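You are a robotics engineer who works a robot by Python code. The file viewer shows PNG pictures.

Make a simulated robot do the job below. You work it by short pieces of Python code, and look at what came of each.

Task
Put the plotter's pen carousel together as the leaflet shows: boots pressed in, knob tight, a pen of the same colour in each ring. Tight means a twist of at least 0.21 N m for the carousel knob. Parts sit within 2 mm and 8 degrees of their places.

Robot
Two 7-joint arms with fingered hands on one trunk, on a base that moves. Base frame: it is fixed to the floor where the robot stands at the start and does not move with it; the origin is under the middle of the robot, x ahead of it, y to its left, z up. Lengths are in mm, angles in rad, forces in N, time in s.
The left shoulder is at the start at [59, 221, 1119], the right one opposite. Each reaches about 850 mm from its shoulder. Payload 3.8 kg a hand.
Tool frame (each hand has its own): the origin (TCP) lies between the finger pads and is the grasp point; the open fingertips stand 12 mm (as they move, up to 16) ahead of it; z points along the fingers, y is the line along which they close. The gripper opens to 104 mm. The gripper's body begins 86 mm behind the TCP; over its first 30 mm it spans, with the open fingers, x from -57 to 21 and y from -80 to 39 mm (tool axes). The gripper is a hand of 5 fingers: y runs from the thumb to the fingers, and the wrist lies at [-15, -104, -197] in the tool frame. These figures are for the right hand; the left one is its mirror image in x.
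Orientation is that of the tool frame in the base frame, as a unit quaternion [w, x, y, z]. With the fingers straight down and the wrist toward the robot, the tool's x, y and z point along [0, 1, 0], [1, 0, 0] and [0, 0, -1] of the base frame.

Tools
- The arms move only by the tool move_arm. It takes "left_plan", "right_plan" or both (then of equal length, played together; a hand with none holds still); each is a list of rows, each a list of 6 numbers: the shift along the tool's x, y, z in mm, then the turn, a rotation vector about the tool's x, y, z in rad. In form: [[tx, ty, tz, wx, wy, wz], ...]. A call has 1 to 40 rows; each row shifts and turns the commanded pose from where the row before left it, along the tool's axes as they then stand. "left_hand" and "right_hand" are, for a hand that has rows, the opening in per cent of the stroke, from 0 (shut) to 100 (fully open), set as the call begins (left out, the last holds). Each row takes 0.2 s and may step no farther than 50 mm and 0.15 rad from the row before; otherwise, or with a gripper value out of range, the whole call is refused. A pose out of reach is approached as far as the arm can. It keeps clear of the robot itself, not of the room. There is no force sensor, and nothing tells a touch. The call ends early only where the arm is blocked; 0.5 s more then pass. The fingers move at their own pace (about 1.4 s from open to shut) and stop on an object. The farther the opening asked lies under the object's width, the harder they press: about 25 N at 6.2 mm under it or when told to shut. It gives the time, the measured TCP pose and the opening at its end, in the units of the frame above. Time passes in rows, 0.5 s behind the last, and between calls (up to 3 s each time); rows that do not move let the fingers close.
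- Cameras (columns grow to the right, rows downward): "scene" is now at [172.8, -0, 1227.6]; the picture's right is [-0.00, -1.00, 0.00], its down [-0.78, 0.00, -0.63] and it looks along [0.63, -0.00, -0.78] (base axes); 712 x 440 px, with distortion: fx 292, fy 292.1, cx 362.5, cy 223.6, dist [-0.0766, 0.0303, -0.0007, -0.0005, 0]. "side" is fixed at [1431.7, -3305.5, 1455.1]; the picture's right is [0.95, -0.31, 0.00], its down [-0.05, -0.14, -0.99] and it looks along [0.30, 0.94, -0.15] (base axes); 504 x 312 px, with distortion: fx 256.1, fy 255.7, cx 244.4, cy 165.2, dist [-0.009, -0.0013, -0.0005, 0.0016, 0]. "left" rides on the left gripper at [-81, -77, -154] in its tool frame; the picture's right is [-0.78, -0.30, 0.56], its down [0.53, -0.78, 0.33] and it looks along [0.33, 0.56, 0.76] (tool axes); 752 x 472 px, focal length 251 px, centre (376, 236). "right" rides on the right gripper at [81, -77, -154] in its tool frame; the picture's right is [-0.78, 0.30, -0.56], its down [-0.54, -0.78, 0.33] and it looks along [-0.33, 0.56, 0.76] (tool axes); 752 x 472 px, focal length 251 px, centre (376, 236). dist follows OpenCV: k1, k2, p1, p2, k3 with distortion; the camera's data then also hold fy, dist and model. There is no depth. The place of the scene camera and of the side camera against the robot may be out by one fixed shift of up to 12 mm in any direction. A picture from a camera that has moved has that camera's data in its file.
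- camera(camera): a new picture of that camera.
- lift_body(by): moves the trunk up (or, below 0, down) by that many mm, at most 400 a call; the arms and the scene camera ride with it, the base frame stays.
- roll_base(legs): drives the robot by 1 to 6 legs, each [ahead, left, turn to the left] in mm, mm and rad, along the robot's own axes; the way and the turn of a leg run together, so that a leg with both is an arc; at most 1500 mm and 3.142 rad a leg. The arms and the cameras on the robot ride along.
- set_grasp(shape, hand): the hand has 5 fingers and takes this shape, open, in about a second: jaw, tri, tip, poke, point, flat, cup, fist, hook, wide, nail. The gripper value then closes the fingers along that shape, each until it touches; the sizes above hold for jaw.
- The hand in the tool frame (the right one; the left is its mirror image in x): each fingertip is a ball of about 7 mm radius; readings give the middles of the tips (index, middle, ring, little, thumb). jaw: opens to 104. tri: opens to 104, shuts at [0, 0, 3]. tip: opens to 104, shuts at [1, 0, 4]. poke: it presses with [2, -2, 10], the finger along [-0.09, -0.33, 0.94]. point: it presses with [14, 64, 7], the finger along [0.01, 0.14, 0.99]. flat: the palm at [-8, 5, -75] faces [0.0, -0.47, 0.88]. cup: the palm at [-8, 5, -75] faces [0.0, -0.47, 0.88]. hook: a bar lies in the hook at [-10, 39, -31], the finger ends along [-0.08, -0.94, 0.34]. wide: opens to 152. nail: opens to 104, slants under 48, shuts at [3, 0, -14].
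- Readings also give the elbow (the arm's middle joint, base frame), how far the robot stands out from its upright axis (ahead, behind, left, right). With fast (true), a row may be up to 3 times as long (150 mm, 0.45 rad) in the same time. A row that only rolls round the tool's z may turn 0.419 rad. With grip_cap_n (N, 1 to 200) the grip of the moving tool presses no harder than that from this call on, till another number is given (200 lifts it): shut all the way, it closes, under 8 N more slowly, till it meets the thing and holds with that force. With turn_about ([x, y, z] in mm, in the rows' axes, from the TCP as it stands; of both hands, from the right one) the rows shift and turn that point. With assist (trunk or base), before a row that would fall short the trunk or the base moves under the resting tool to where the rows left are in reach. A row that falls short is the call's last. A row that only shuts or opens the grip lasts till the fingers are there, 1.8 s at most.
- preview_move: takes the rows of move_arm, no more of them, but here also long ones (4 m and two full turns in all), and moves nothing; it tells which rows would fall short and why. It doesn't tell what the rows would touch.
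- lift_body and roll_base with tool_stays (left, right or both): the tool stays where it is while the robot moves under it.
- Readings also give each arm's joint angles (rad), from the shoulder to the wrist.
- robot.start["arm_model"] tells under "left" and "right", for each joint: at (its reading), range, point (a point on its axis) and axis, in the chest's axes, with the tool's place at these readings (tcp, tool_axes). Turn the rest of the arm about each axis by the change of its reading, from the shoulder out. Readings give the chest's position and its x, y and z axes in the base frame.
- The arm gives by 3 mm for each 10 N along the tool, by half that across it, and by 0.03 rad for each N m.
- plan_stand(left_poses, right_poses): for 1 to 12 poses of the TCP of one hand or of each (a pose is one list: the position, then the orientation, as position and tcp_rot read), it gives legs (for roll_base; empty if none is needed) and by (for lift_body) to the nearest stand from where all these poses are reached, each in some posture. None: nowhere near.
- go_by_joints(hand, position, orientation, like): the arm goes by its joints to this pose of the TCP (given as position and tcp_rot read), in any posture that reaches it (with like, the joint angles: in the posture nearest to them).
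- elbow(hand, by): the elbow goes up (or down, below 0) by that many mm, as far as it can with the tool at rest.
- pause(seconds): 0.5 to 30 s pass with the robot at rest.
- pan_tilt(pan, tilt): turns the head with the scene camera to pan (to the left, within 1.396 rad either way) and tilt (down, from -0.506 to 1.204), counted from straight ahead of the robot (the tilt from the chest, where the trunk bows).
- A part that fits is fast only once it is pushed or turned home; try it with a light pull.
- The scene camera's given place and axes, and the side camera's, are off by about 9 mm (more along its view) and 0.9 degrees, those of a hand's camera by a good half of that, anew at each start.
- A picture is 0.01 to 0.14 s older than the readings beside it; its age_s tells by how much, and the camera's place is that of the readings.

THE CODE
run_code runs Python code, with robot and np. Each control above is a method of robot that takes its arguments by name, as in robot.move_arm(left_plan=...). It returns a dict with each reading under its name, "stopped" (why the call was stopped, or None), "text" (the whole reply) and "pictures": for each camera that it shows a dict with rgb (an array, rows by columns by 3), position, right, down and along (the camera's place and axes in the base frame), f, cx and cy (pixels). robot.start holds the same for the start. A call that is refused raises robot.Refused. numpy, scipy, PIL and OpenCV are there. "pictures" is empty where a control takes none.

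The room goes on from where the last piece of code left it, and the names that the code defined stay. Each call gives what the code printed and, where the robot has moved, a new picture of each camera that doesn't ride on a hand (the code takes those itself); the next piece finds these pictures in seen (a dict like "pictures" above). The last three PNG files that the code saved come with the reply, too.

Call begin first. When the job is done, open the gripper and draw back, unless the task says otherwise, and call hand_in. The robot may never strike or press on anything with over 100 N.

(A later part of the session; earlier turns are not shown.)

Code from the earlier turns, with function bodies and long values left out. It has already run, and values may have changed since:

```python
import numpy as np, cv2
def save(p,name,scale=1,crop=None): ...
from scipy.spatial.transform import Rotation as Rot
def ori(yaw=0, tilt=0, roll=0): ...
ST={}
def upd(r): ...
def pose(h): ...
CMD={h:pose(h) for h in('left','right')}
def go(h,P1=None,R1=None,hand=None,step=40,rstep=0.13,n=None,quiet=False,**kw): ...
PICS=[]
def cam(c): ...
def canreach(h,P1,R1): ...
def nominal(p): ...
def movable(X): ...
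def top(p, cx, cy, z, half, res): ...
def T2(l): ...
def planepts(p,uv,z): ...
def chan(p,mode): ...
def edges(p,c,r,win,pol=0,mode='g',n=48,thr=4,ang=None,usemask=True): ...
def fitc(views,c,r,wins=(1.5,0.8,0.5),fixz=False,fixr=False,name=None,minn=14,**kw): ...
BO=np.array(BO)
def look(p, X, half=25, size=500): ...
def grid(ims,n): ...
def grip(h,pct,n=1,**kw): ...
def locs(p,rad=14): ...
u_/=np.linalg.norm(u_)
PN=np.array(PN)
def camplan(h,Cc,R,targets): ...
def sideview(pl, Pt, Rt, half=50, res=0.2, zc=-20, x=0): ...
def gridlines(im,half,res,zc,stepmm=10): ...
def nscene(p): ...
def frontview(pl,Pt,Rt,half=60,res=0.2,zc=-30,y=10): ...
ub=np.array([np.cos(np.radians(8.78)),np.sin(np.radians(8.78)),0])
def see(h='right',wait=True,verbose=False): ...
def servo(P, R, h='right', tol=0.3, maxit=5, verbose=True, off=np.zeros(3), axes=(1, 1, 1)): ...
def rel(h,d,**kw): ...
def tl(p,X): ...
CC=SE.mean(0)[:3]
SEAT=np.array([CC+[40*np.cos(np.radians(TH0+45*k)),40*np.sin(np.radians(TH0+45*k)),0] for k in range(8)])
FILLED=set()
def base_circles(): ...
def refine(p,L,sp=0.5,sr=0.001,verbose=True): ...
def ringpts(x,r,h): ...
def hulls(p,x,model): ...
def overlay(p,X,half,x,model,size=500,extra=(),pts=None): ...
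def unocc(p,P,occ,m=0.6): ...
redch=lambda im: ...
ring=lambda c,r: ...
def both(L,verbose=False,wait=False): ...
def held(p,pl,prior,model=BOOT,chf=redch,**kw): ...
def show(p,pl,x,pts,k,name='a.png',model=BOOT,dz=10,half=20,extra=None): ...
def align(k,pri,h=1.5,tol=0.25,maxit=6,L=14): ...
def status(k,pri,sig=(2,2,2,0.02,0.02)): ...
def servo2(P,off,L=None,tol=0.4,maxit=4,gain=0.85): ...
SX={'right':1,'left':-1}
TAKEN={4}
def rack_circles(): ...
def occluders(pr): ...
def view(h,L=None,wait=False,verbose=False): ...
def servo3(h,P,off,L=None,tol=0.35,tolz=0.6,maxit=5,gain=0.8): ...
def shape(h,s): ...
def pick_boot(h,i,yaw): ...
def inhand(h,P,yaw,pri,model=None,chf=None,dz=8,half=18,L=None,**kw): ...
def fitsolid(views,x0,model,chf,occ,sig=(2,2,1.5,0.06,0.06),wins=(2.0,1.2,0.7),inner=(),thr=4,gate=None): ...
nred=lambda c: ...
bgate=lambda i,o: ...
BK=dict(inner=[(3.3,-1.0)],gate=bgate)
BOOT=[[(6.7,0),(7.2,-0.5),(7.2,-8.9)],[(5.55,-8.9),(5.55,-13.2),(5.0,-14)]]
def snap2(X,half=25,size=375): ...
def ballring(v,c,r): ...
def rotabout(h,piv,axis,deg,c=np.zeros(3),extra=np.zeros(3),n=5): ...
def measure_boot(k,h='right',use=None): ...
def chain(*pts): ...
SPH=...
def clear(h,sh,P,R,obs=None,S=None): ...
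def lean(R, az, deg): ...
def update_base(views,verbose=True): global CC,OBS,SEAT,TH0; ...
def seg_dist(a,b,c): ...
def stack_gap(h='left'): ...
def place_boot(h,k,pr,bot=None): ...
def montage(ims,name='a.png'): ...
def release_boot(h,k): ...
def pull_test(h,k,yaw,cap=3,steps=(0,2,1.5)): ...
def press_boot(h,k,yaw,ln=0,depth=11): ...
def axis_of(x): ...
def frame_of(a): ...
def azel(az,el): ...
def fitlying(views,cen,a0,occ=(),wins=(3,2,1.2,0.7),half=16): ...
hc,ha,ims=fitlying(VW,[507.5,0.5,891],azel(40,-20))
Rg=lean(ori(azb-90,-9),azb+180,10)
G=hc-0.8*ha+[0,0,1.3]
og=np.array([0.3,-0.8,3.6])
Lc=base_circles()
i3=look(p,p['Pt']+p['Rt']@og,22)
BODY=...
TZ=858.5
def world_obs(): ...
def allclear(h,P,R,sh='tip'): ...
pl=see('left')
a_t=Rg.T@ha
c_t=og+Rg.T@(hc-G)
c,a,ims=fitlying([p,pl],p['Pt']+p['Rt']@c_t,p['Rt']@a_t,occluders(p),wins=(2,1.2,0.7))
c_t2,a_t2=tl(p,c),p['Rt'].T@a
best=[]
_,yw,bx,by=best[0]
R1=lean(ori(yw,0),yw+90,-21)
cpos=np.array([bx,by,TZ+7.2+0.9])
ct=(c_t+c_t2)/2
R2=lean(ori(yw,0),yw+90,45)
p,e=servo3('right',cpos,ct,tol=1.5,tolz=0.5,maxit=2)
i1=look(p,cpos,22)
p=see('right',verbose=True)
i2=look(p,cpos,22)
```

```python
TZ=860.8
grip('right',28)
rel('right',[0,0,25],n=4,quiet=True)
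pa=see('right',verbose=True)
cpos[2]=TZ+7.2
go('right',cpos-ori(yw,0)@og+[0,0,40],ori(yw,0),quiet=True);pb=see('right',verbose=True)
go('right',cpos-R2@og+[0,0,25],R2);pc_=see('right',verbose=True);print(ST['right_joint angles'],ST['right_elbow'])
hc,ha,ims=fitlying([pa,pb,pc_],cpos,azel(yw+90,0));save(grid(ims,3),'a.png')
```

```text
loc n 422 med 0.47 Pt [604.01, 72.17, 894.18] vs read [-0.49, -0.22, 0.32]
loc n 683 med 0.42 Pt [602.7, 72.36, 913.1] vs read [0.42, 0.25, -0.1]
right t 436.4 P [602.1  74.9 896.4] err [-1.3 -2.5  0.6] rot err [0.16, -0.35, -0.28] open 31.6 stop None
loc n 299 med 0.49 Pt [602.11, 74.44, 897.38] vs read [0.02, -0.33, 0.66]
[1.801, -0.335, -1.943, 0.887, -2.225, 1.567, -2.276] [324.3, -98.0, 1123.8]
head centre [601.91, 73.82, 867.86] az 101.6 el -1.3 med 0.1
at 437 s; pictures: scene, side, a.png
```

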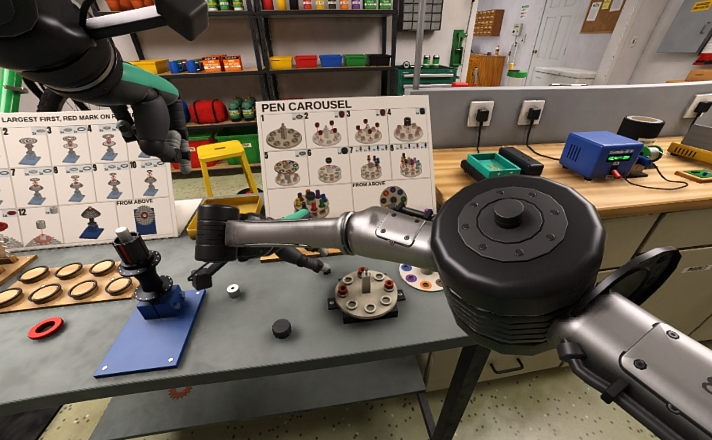

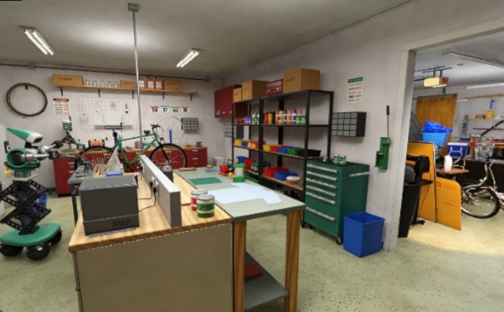

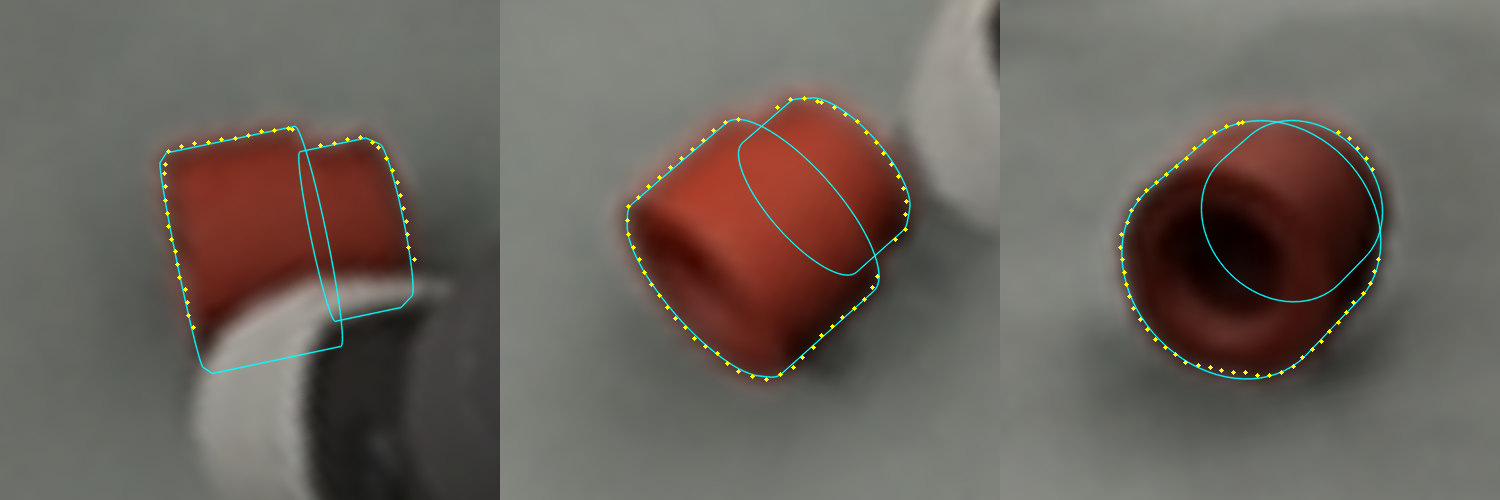

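```python
G=hc+0.8*ha+[0,0,1.3]
def lying_refine(p):
    # shift the camera estimate so that the known boot matches
    c,a,_=fitlying([p],hc,ha,occluders(p),wins=(2,1,0.7));return c-hc
p,e=servo3('right',G+[0,0,12],og,tol=0.7,tolz=0.8);lying_refine(p)
rel('right',e+[0,0,-9.5],n=3,quiet=True)
p,e=servo3('right',G,og,tol=0.5,tolz=0.5,maxit=3);lying_refine(p)
i1=look(p,hc,22)
grip('right',0,grip_cap_n=5);upd(robot.pause(seconds=0.5));print(ST['right_opening'],ST['right_fingertips'])
p=see('right');i2=look(p,hc,22);c_t,a_t=tl(p,hc),p['Rt'].T@ha
rel('right',[0,0,15],n=4,quiet=True)
p=see('right');print(ST['right_opening'])
c,a,ims=fitlying([p],p['Pt']+p['Rt']@c_t,p['Rt']@a_t,occluders(p),wins=(2,1.2,0.7));print(c_t,tl(p,c),a_t.round(2).tolist(),(p['Rt'].T@a).round(2).tolist())
save(grid([i1,i2]+ims,3),'a.png')
```

```text
servo it 3 e [-0.42, -0.33, -0.1]
head centre [602.03, 73.84, 867.91] az 104.0 el -0.4 med 0.08
  servo it 3 e [0.5, 0.19, 0.12]
head centre [601.63, 73.84, 867.96] az 103.9 el -0.8 med 0.07
6.5 [[0.9, 12.6, 4.7], [-8.9, -4.3, -52.3], [-24.7, -6.6, -59.6], [-35.1, -8.5, -66.1], [0.0, -13.0, 3.1]]
9.4
head centre [602.89, 72.87, 880.77] az 101.2 el 2.0 med 0.11
[ 1.4 -0.3  5. ] [0.8 0.4 5.6] [0.72, -0.03, -0.69] [0.68, -0.03, -0.73]
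at 447 s; pictures: scene, side, a.png
```

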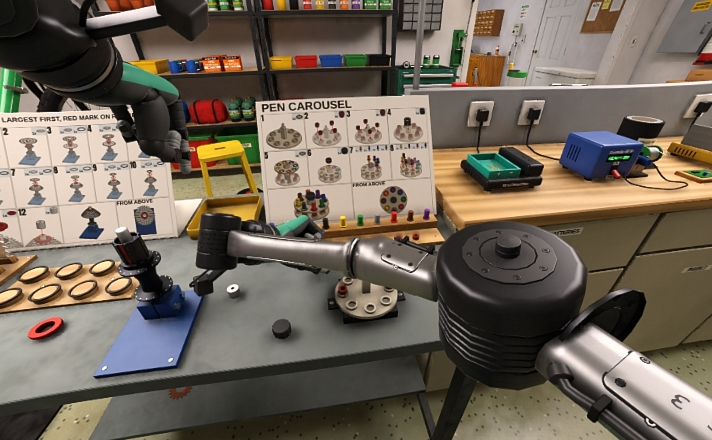

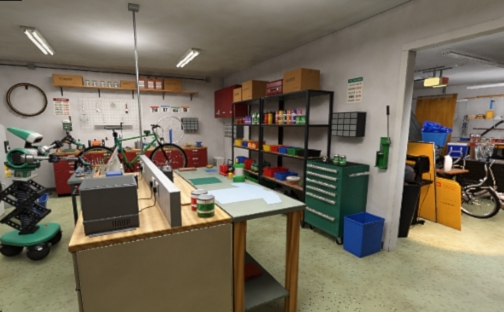

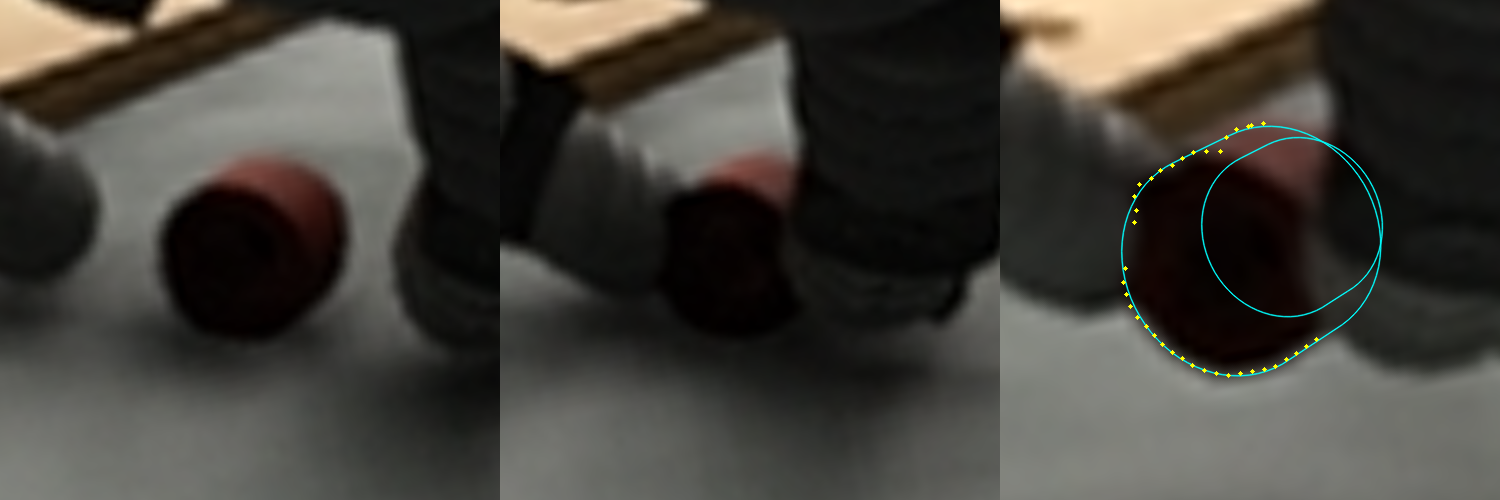

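```python
c_t=(c_t+tl(p,c))/2;a_t=(a_t+p['Rt'].T@a)/2;a_t/=np.linalg.norm(a_t)
rel('right',[0,0,100],quiet=True)
best=[]
for yaw in(-20,0):
    for xy in[(585,140),(595,150),(575,150),(510,-125),(505,-115),(515,-110)]:
        best.append((allclear('right',np.r_[xy,TZ+13],lean(ori(yaw,0),yaw+90,-41)),yaw,xy))
print(best)
```

```text
[((np.float64(14.9), np.float64(10.9)), -20, (585, 140)), ((np.float64(20.9), np.float64(10.9)), -20, (595, 150)), ((np.float64(16.6), np.float64(10.9)), -20, (575, 150)), ((np.float64(13.2), np.float64(10.9)), -20, (510, -125)), ((np.float64(15.1), np.float64(10.9)), -20, (505, -115)), ((np.float64(10.1), np.float64(10.9)), -20, (515, -110)), ((np.float64(8.8), np.float64(10.9)), 0, (585, 140)), ((np.float64(13.7), np.float64(10.9)), 0, (595, 150)), ((np.float64(17.8), np.float64(10.9)), 0, (575, 150)), ((np.float64(10.8), np.float64(10.9)), 0, (510, -125)), ((np.float64(12.8), np.float64(10.9)), 0, (505, -115)), ((np.float64(9.6), np.float64(10.9)), 0, (515, -110))]
at 447 s; pictures: scene, side
```

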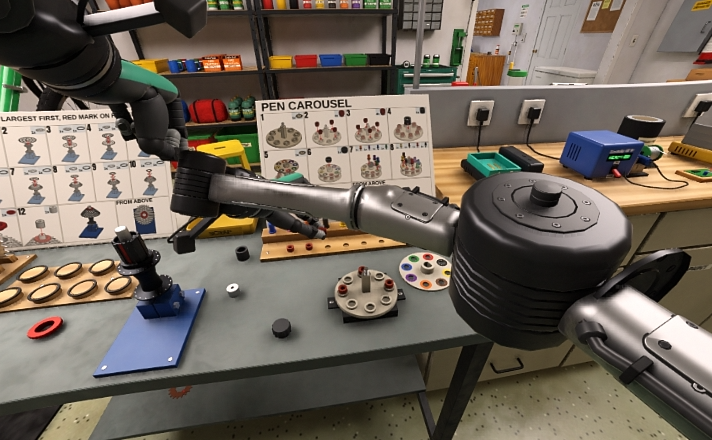

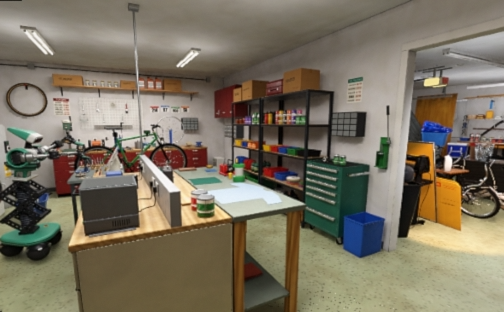

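```python
go('right',[590,60,985],ori(0,0),quiet=True)
R3=lean(ori(-10,0),80,-42.5);print((R3@a_t).round(2).tolist())
cpos=np.array([588,150,TZ+9.5+0.7]);print(allclear('right',cpos-R3@c_t,R3))
assert canreach('right',cpos-R3@c_t,R3)
go('right',cpos-R3@c_t+[0,0,100],R3,quiet=True);print(ST['right_elbow'],ST['right_joint angles'])
go('right',cpos-R3@c_t+[0,0,14],step=20,quiet=True)
p,e=servo3('right',cpos+[0,0,10],c_t,tol=1.5,tolz=0.7)
pl=see('left');ps=locs(cam('scene'))
c=p['Pt']+p['Rt']@c_t;a=p['Rt']@a_t
x,pts,med=fitsolid([p,pl],np.r_[c+4.5*a,a[:2]/a[2]],BOOT,redch,occluders(p),sig=(1.5,1.5,1.5,.1,.1),**BK);print(x[:3]-c-4.5*a,np.degrees(x[3:]))
save(grid([overlay(v,c,20,x,BOOT,500,(),e_) for v,e_ in zip((p,pl,ps),pts+[None])],3),'a.png')
```

```text
[-0.02, 0.04, 1.0]
(np.float64(19.1), np.float64(9.6))
[329.0, -280.0, 1018.2] [1.349, 0.291, -1.216, 1.658, -2.566, 1.091, -1.377]
  servo it 2 e [-0.41, 0.13, 0.35]
scene n 639 0.24 [-10.6  -0.2  -3.1]
[-0.4 -0.4 -0.5] [-8.4  0.8]
at 455 s; pictures: scene, side, a.png
```

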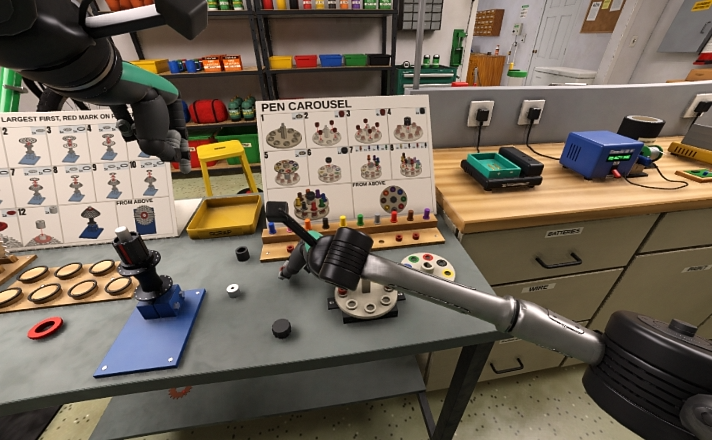

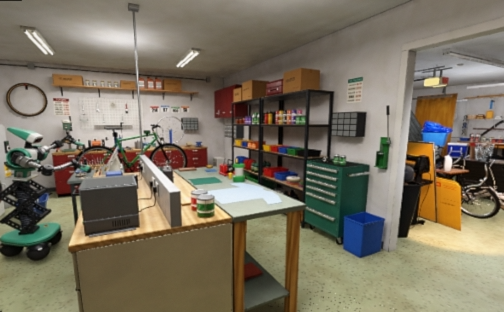

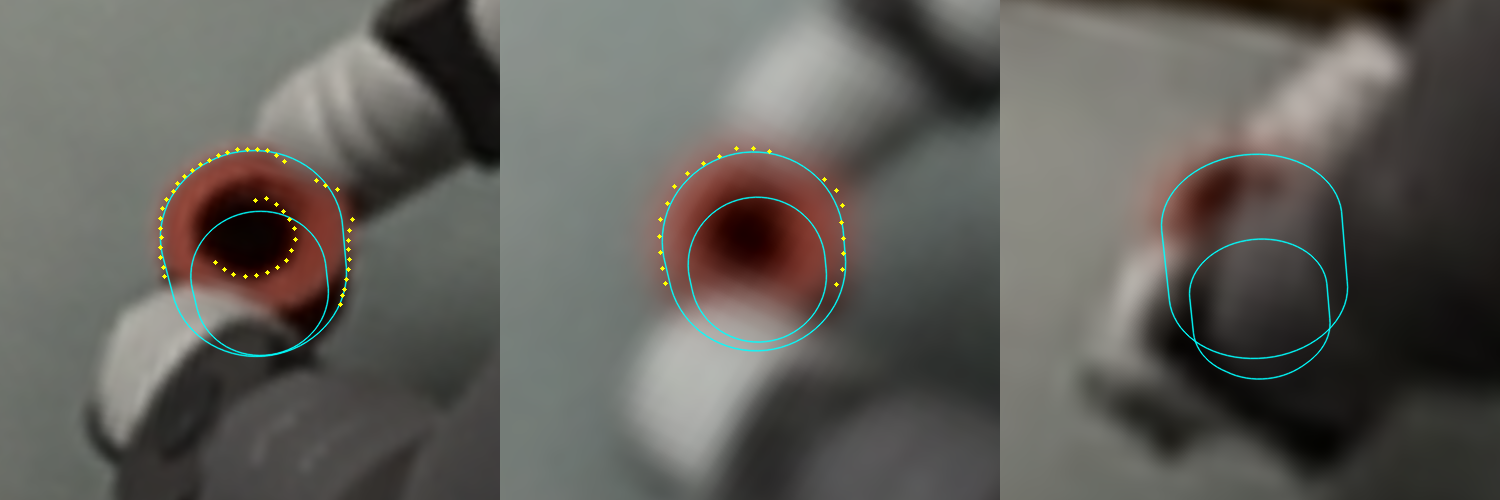

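```python
rel('right',[0,0,-8+e[2]],n=4,quiet=True)
p,e=servo3('right',cpos,c_t,tol=3,tolz=0.5,maxit=2)
grip('right',28);upd(robot.pause(seconds=0.5))
rel('right',[0,0,25],n=5,quiet=True);pa=see('right');rel('right',[0,0,75],quiet=True)
go('right',[590,60,985],ori(0,0),quiet=True);pb=see('right');pl=see('left')
x,pts,med=fitsolid([pa,pb,pl],np.r_[cpos+[0,0,4],0,0],BOOT,redch,[],sig=(3,3,1,.1,.1),**BK);print(x[:3],np.degrees(x[3:]),med)
XB=x[:3].copy()
save(grid([overlay(v,cpos,20,x,BOOT,500,(),e_) for v,e_ in zip((pa,pb,pl),pts)],3),'a.png')
```

```text
servo it 1 e [-0.33, 0.16, 0.06]
[588.1 149.9 875.2] [-3.8 -0.7] 0.15331403390479925
at 464 s; pictures: scene, side, a.png
```

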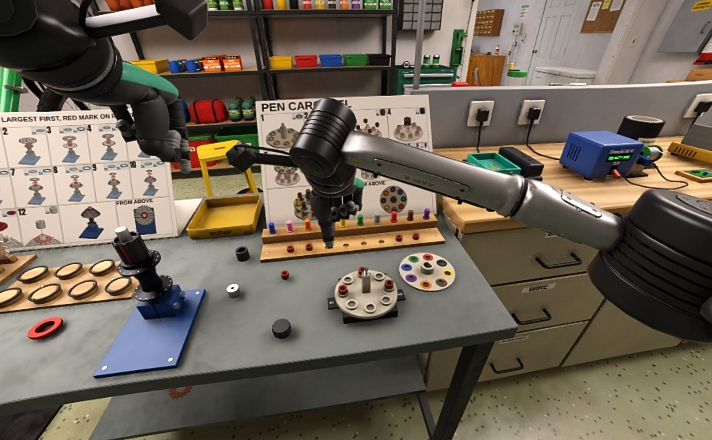

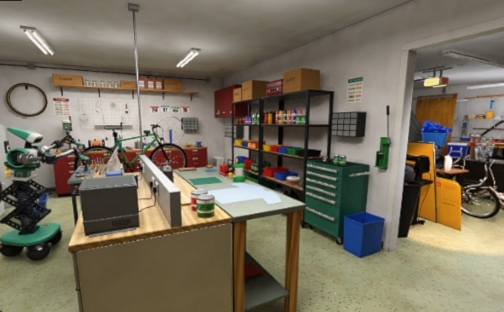

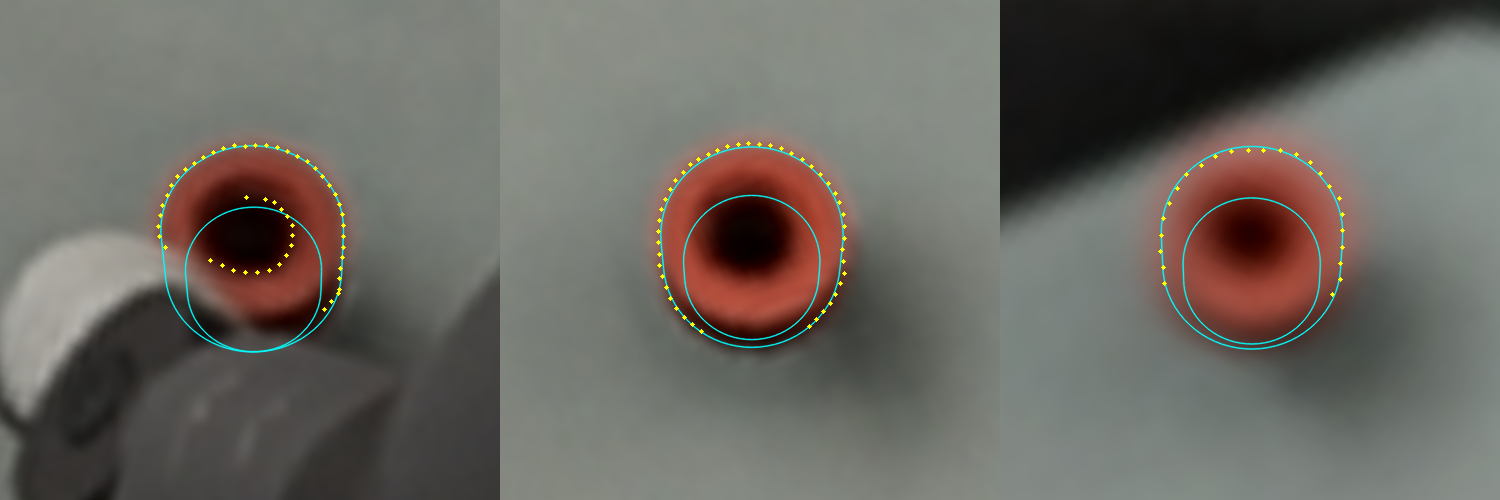

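```python
def hold(h,**kw): return upd(robot.move_arm(**{h+'_plan':[[0,0,0,0,0,0]]},**kw))
hold('right',grip_cap_n=200)
shape('right','poke');print(ST['right_fingertips'][0],ST['right_fingertips'][4])
for i in range(3):
    upd(robot.pause(seconds=1));print(ST['right_fingertips'][0],ST['right_fingertips'][4])
def pick_free(h,top,yaw):
    R=ori(yaw,0);off=np.array([0.2*SX[h],-0.6 if h=='right' else 0,0]);b=np.array(top,float)
    shape(h,'tip');assert canreach(h,b,R)
    go(h,b+[0,0,95],R,hand=27,quiet=True,grip_cap_n=200)
    go(h,b+[0,0,22],R,step=22,quiet=True)
    Lr=[dict(c=b-[0,0,0.8],r=3.3,pol=1,mode='r',n=48)]
    p,e=servo3(h,b+[0,0,20],off,Lr,tol=0.6,tolz=1.5)
    rel(h,[0,0,-16]+e,n=4,quiet=True)
    p,e=servo3(h,b+[0,0,1.0],off,Lr,tol=0.4,tolz=0.6)
    grip(h,0,grip_cap_n=5);upd(robot.pause(seconds=0.5))
    ft=ST[h+'_fingertips'];print('  closed',ST[h+'_opening'],ft[0],ft[4]);p1=view(h)
    rel(h,[0,0,20],n=5,quiet=True);rel(h,[0,0,70],quiet=True);p2=view(h)
    return [look(p,b,20),look(p1,b,20),look(p2,p2['Pt']-[0,0,4],20)]
upd(robot.elbow(hand='right',by=100));print(ST['right_elbow'])
ims=pick_free('right',XB,15);save(grid(ims,3),'a.png')
go('right',[545,-70,965],ori(20,0),quiet=True)
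```

```text
[1.2, 7.5, 5.4] [11.0, 0.9, -37.8]
[2.9, -1.3, 2.7] [6.0, -4.0, -40.5]
[2.9, -1.3, 2.7] [6.0, -4.0, -40.5]
[2.9, -1.3, 2.7] [6.0, -4.0, -40.5]
[340.7, -253.1, 1200.1]
  servo it 5 e [-0.31, 0.22, -0.01]
  servo it 2 e [-0.18, -0.39, -0.27]
  closed 3.8 [1.0, 10.7, 4.9] [-0.2, -13.9, 4.0]
at 486 s; pictures: scene, side, a.png
```

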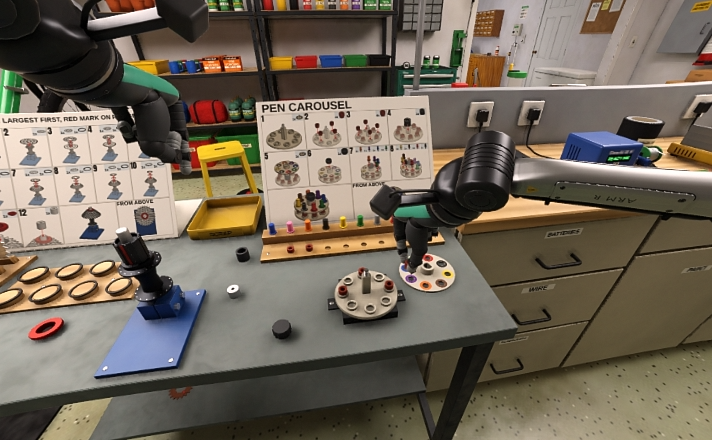

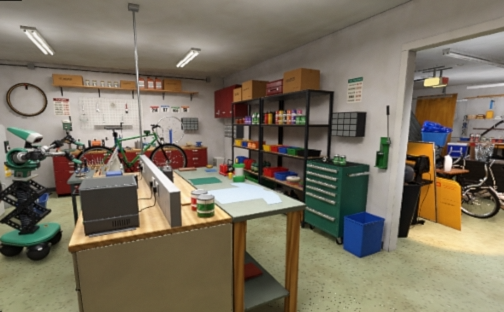

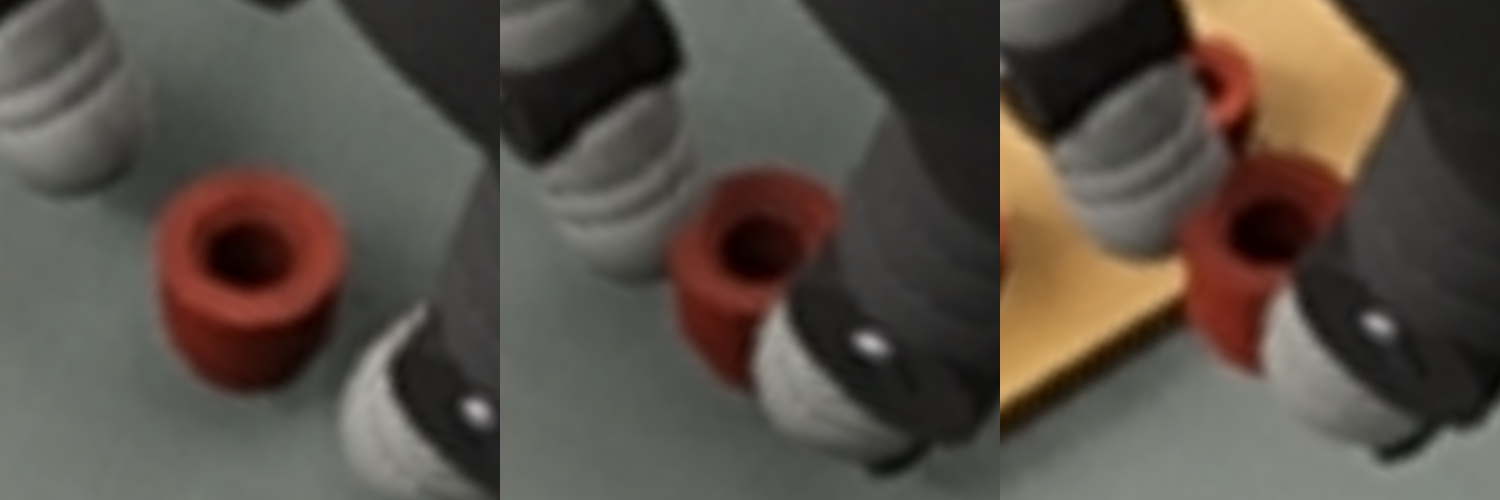

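```python
hold('left',grip_cap_n=200);shape('left','fist')
Ro=ori(-12,58,-17);Po=camplan('left',[368,138,988],Ro,[[533,-5,890],[494,-11,890],[510,-37,890]])
def left_to_observer():
    go('left',[540,170,1130],ori(-10,35,-8),quiet=True)
    go('left',Po+[0,0,140],Ro,quiet=True);g=stack_gap()
    go('left',Po,Ro,step=25,quiet=True);print('observer',g,stack_gap(),ST['left_elbow'])
left_to_observer()
update_base([view('right'),view('left')])
pr,im2=inhand('right',SEAT[5]+[0,-1,27],5,(np.array([0,-1.5,1.2]),np.array([0,0,-1.])),**BK)
save(grid(im2,2),'a.png')
```

```text
TCP [558.8 133.1 953.7] wrist [367.3 247.4 963. ] tips [ 599.9  121.4 1003.7] [532.5 135.7 893.5] pix [[595.0, 298.0], [671.0, 306.0], [670.0, 283.0]]
observer 168 155 [172.6, 485.6, 1068.0]
  base [533.51, -4.06, 8.62] med 0.13
  inhand top [0.37, -3.45, 1.93] axis deg [-0.4, 0.4]
at 495 s; pictures: scene, side, a.png
```

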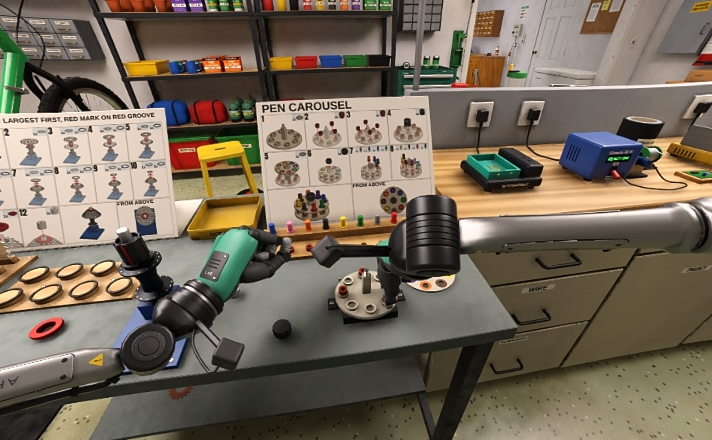

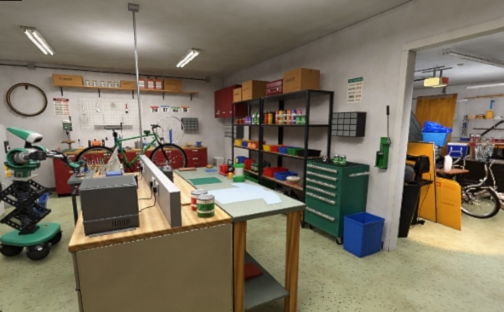

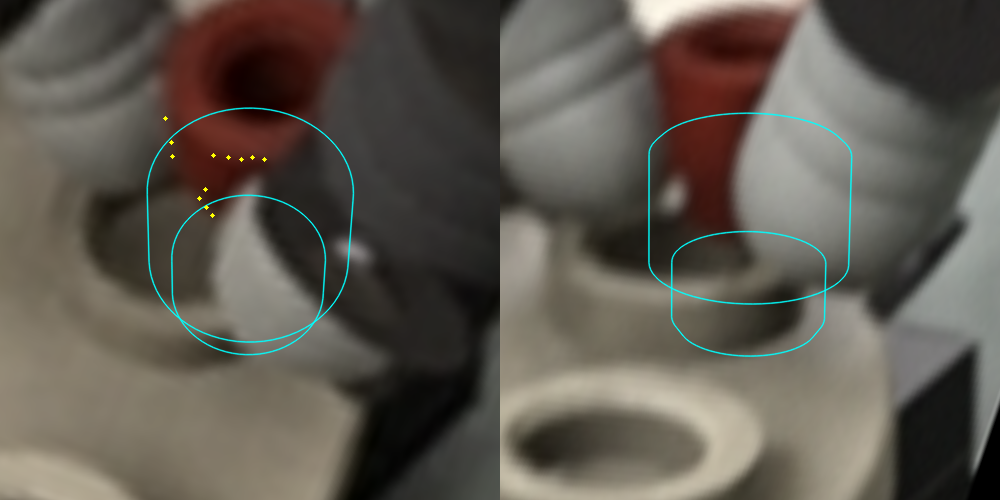

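```python
print(ST['right_opening'],ST['right_fingertips'])
for q in PICS[-8:]: print(q['cam'],q['state']['time_s'],q['state']['right_opening'],q['state']['right_fingertips'][0],q['state']['right_fingertips'][4])
hold('right',grip_cap_n=5);print(ST['right_opening'],ST['right_fingertips'])
pr,im2=inhand('right',[565,-45,950],35,(np.array([0,-1.5,-5.5]),np.array([0,0,-1.])),sig=(3,3,3,.15,.15),wins=(3,2,1.2,0.7),**BK)
rs=[q for q in PICS[-14:] if q['cam']=='right']
ims=[cv2.putText(cv2.resize(q['rgb'][245:320,335:410],(375,375),interpolation=cv2.INTER_CUBIC),str(q['state']['time_s']),(5,25),0,0.8,(255,255,0),2) for q in rs[-8:]]
save(grid(im2,2),'a.png');save(grid(ims,4),'b.png')
```

```text
6.4 [[1.1, 10.1, 4.1], [-8.2, -2.7, -55.1], [-25.2, -5.5, -62.6], [-36.0, -7.7, -67.7], [0.4, -12.1, 2.7]]
right 479.3 28.9 [1.1, 20.8, 2.9] [0.0, -21.7, 3.8]
right 479.8 28.9 [1.1, 20.8, 2.9] [0.0, -21.7, 3.8]
right 481.8 3.8 [1.0, 10.7, 4.9] [-0.2, -13.9, 4.0]
right 484.1 3.5 [1.0, 10.7, 4.9] [-0.2, -13.9, 4.0]
right 492.3 7.7 [1.0, 10.7, 4.9] [0.2, -12.7, 2.8]
left 492.3 7.7 [1.0, 10.7, 4.9] [0.2, -12.7, 2.8]
right 494.9 6.4 [1.1, 10.1, 4.1] [0.4, -12.1, 2.7]
left 494.9 6.4 [1.1, 10.1, 4.1] [0.4, -12.1, 2.7]
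5.0 [[0.4, 8.7, 4.1], [-8.7, -3.2, -57.1], [-24.5, -4.8, -64.4], [-37.0, -6.0, -69.5], [0.4, -12.1, 2.7]]
  inhand top [-4.83, -0.48, -3.45] axis deg [6.8, -2.1]
at 498 s; pictures: scene, side, a.png, b.png
```

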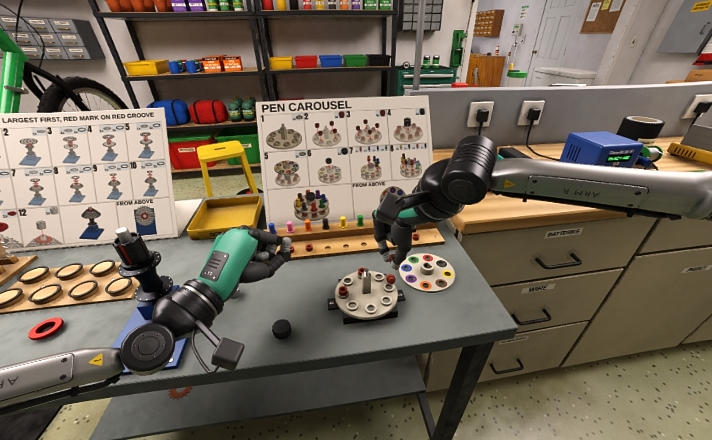

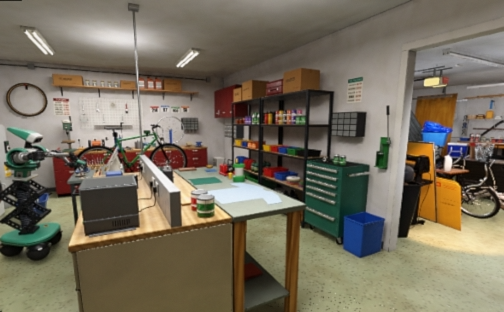

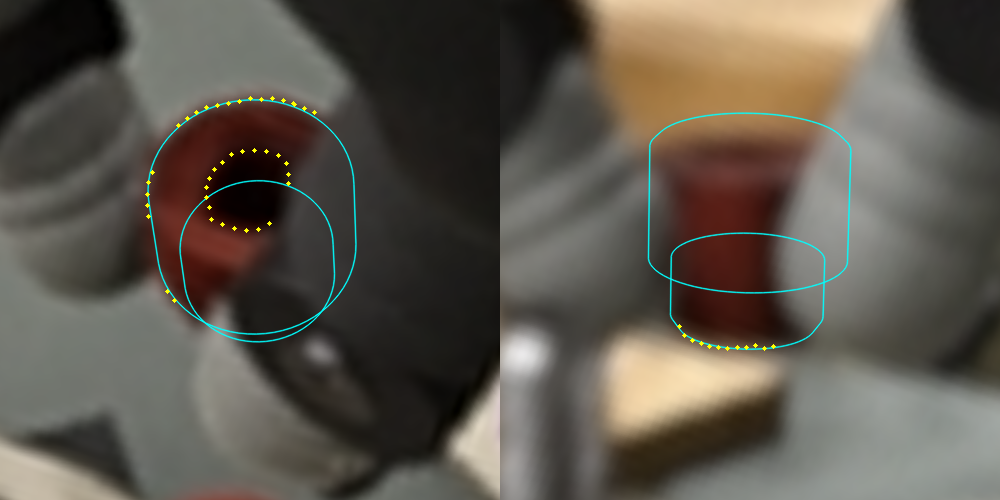

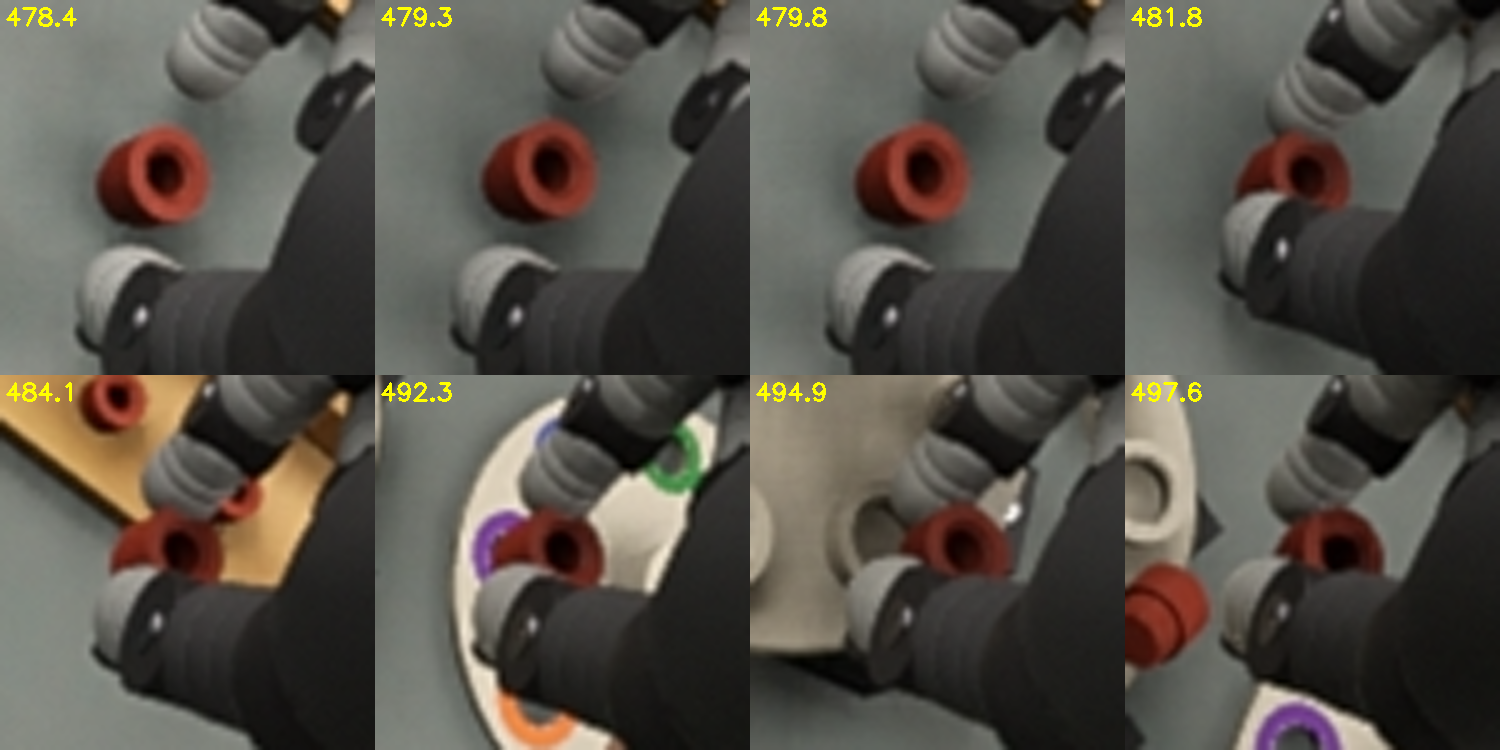

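```python
p=see('right',wait=False);pl=see('left',wait=False);ps=nscene(cam('scene'));print(ST['time_s'],ST['right_opening'],ST['right_fingertips'])
save(grid([look(v,[545,-30,905],55,750) for v in(p,pl,ps)]+[look(nominal(PICS[-8]),[545,-30,905],55,750)],2),'a.png')
```

```text
497.6 5.2 [[1.4, 9.5, 3.3], [-9.7, -2.6, -54.1], [-25.5, -5.6, -62.3], [-35.9, -6.9, -67.1], [0.0, -12.1, 2.3]]
at 498 s; pictures: a.png
```

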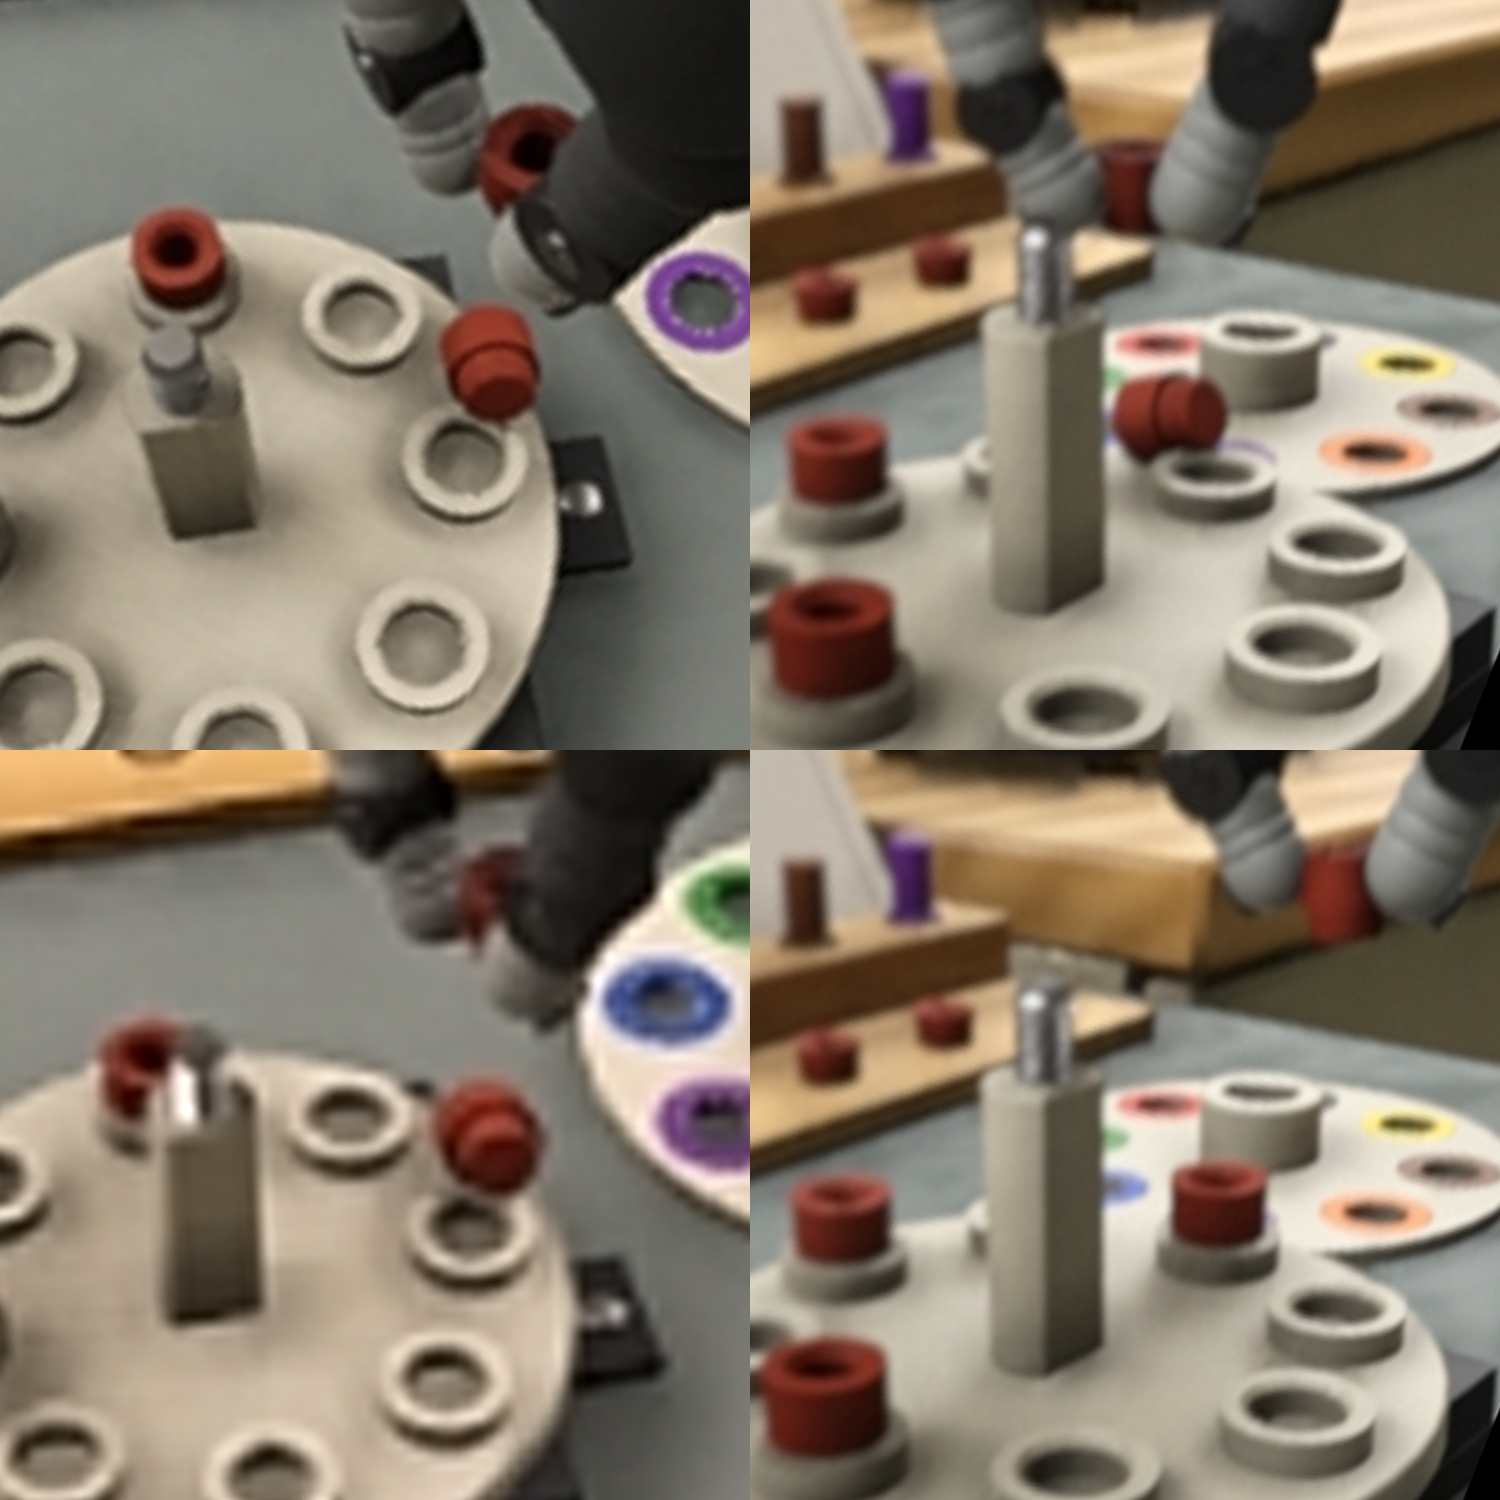

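```python
for q in PICS[-11:]: print(q['cam'],q['state']['time_s'],q['state']['right_position'],q['state']['right_elbow'],q['state']['chest position'],q['state']['stopped'])
print(CMD['right'][0],SEAT[5])
ls=[q for q in PICS[-11:] if q['cam']=='left'];rs=[q for q in PICS[-11:] if q['cam']=='right']
save(grid([look(nominal(q),[530,-35,905],50,500) for q in ls[:3]]+[look(nominal(q),[530,-35,905],50,500) for q in rs[:3]],3),'a.png')
```

```text
right 481.8 [589.3, 149.5, 874.9] [347.3, -184.2, 1126.4] [19.0, 0.3, 1126.4] None
right 484.1 [587.6, 151.3, 965.8] [346.8, -187.8, 1170.7] [19.0, 0.4, 1126.4] None
right 492.3 [541.5, -72.8, 943.8] [285.1, -408.5, 1159.4] [20.4, -0.0, 1125.7] None
left 492.3 [541.5, -72.8, 943.8] [285.1, -408.5, 1159.4] [20.4, -0.0, 1125.7] None
right 494.9 [508.0, -38.5, 897.4] [309.3, -376.6, 1152.8] [20.0, 0.1, 1126.4] None
left 494.9 [508.0, -38.5, 897.4] [309.3, -376.6, 1152.8] [20.0, 0.1, 1126.4] None
right 497.6 [563.2, -47.1, 929.8] [295.8, -387.9, 1152.7] [19.9, -0.1, 1125.8] None
left 497.6 [563.2, -47.1, 929.8] [295.8, -387.9, 1152.7] [19.9, -0.1, 1125.8] None
right 497.6 [563.2, -47.1, 929.8] [295.8, -387.9, 1152.7] [19.9, -0.1, 1125.8] None
left 497.6 [563.2, -47.1, 929.8] [295.8, -387.9, 1152.7] [19.9, -0.1, 1125.8] None
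scene 497.6 [563.2, -47.1, 929.8] [295.8, -387.9, 1152.7] [19.9, -0.1, 1125.8] None
[565. -45. 950.] [509.8 -36.3 887.5]
at 498 s; pictures: a.png
```

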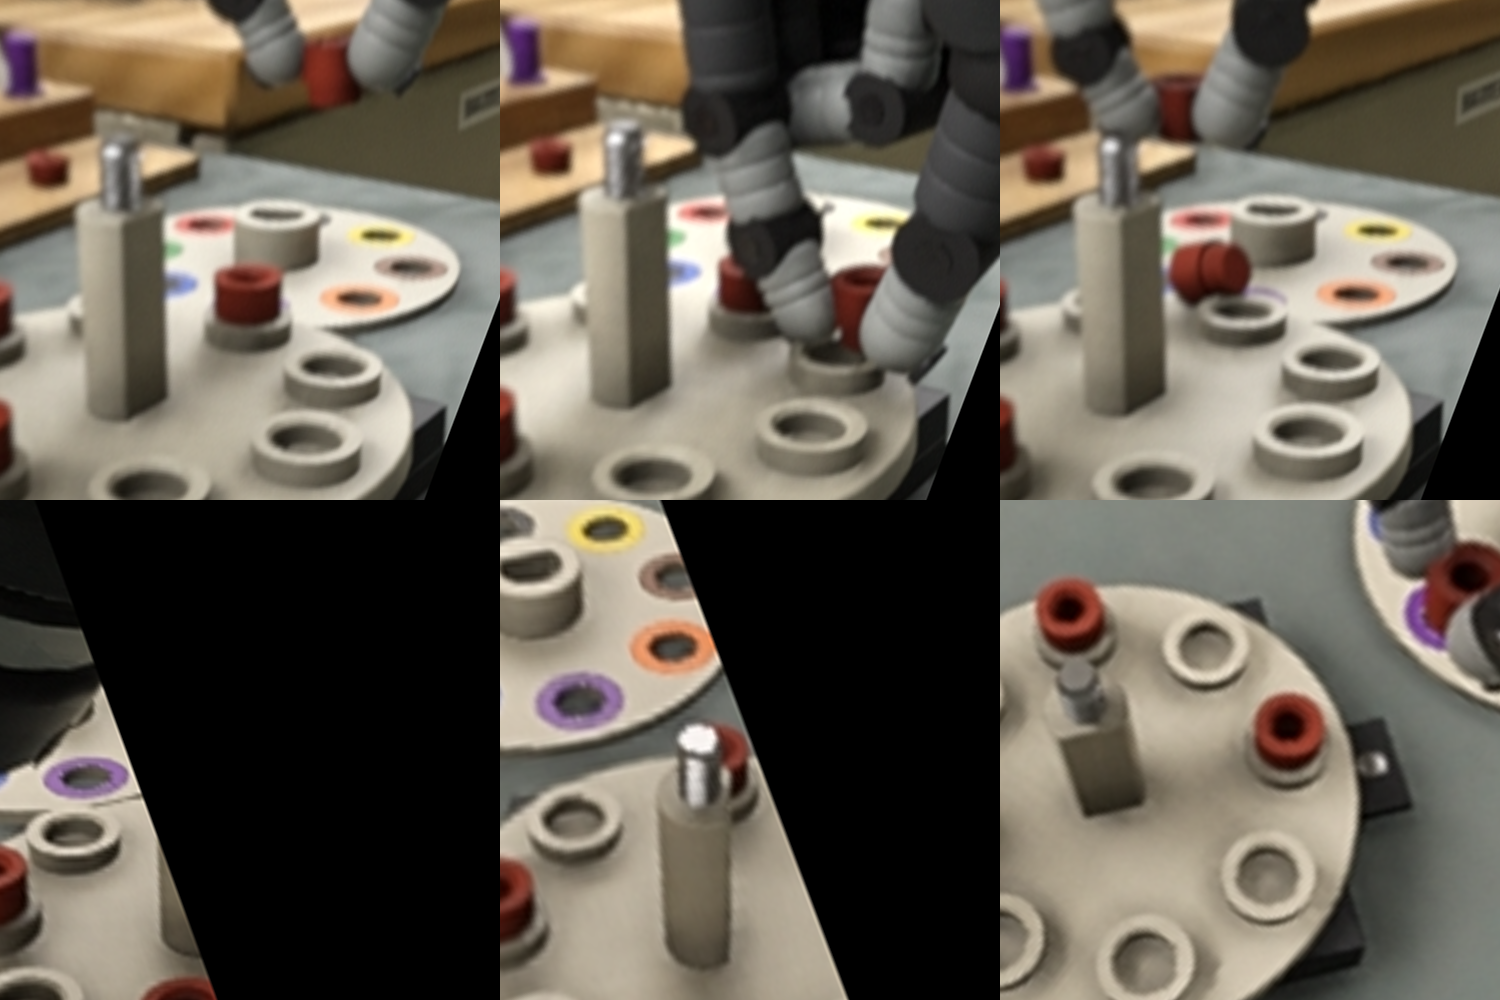

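```python
for q in PICS[-26:-10]:
    if q['cam']=='right': print(q['state']['time_s'],q['state']['right_position'],q['state']['chest position'])
FILLED.discard(6)
_go=go
def go(h,P1=None,R1=None,hand=None,contact=False,**kw):
    P,R=pose(h);Pc,Rc_=CMD[h]
    d=np.linalg.norm(P-Pc);a=np.degrees(np.linalg.norm(Rot.from_matrix(R@Rc_.T).as_rotvec()))
    if not contact and(d>6.5 or a>2):
        print('!! resync',h,(P-Pc).round(1),round(a,1));CMD[h]=(P,R)
    r=_go(h,P1,R1,hand=hand,**kw)
    P,R=pose(h);d=np.linalg.norm(P-CMD[h][0])
    if not contact and d>6.5:
        print('!! off after move',h,(P-CMD[h][0]).round(1),r['text'][:300]);raise RuntimeError('off')
    return r
def rel(h,d,**kw):
    return _go(h,CMD[h][0]+np.array(d,float),None,**kw)
CMD['right']=(pose('right')[0],CMD['right'][1])
go('right',[622,-15,928]);go('right',[622,-15,876],step=20)
p=see('right',wait=False);print(p['Pt'],ST['right_opening'])
rel('right',[0,0,872.0-p['Pt'][2]],n=2)
p=see('right',wait=False);pl=see('left',wait=False);print(p['Pt'],ST['right_opening'])
save(grid([look(v,p['Pt']-[0,0,3],25,600) for v in(p,pl)],2),'a.png')
```

```text
455.7 [587.9, 145.6, 875.6] [20.2, -1.5, 1125.3]
456.6 [588.7, 144.3, 874.4] [20.2, -1.5, 1125.3]
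460.7 [588.3, 144.8, 897.6] [20.2, -1.5, 1125.3]
463.6 [588.7, 55.6, 965.2] [20.2, -1.5, 1125.3]
474.3 [585.5, 146.3, 878.4] [22.0, -0.1, 1122.9]
475.0 [588.7, 149.3, 893.6] [21.8, -0.1, 1122.6]
475.6 [589.2, 148.9, 893.7] [21.8, -0.1, 1122.6]
476.1 [589.1, 148.9, 893.8] [21.7, -0.1, 1122.6]
476.7 [589.0, 149.9, 894.6] [21.7, -0.1, 1122.6]
477.3 [588.6, 150.0, 894.7] [21.7, -0.1, 1122.6]
478.4 [589.1, 150.4, 878.4] [19.1, 0.3, 1126.4]
479.3 [587.4, 150.4, 875.8] [19.0, 0.3, 1126.4]
479.8 [589.3, 149.4, 874.7] [19.0, 0.3, 1126.4]
481.8 [589.3, 149.5, 874.9] [19.0, 0.3, 1126.4]
right t 498.5 P [622.  -17.1 927.6] err [ 0.  -2.1 -0.4] rot err [-0.1, 0.05, -0.03] open 5.8 stop None
right t 499.5 P [622.8 -14.6 876.2] err [0.8 0.4 0.2] rot err [-0.05, -0.1, -0.03] open 3.5 stop None
[622.3 -14.7 876. ] 3.5
right t 500.9 P [623.3 -15.7 873. ] err [ 1.3 -0.7  1. ] rot err [0.05, -0.15, -0.18] open 5.1 stop None
[622.  -15.3 873. ] 5.1
at 501 s; pictures: scene, side, a.png
```

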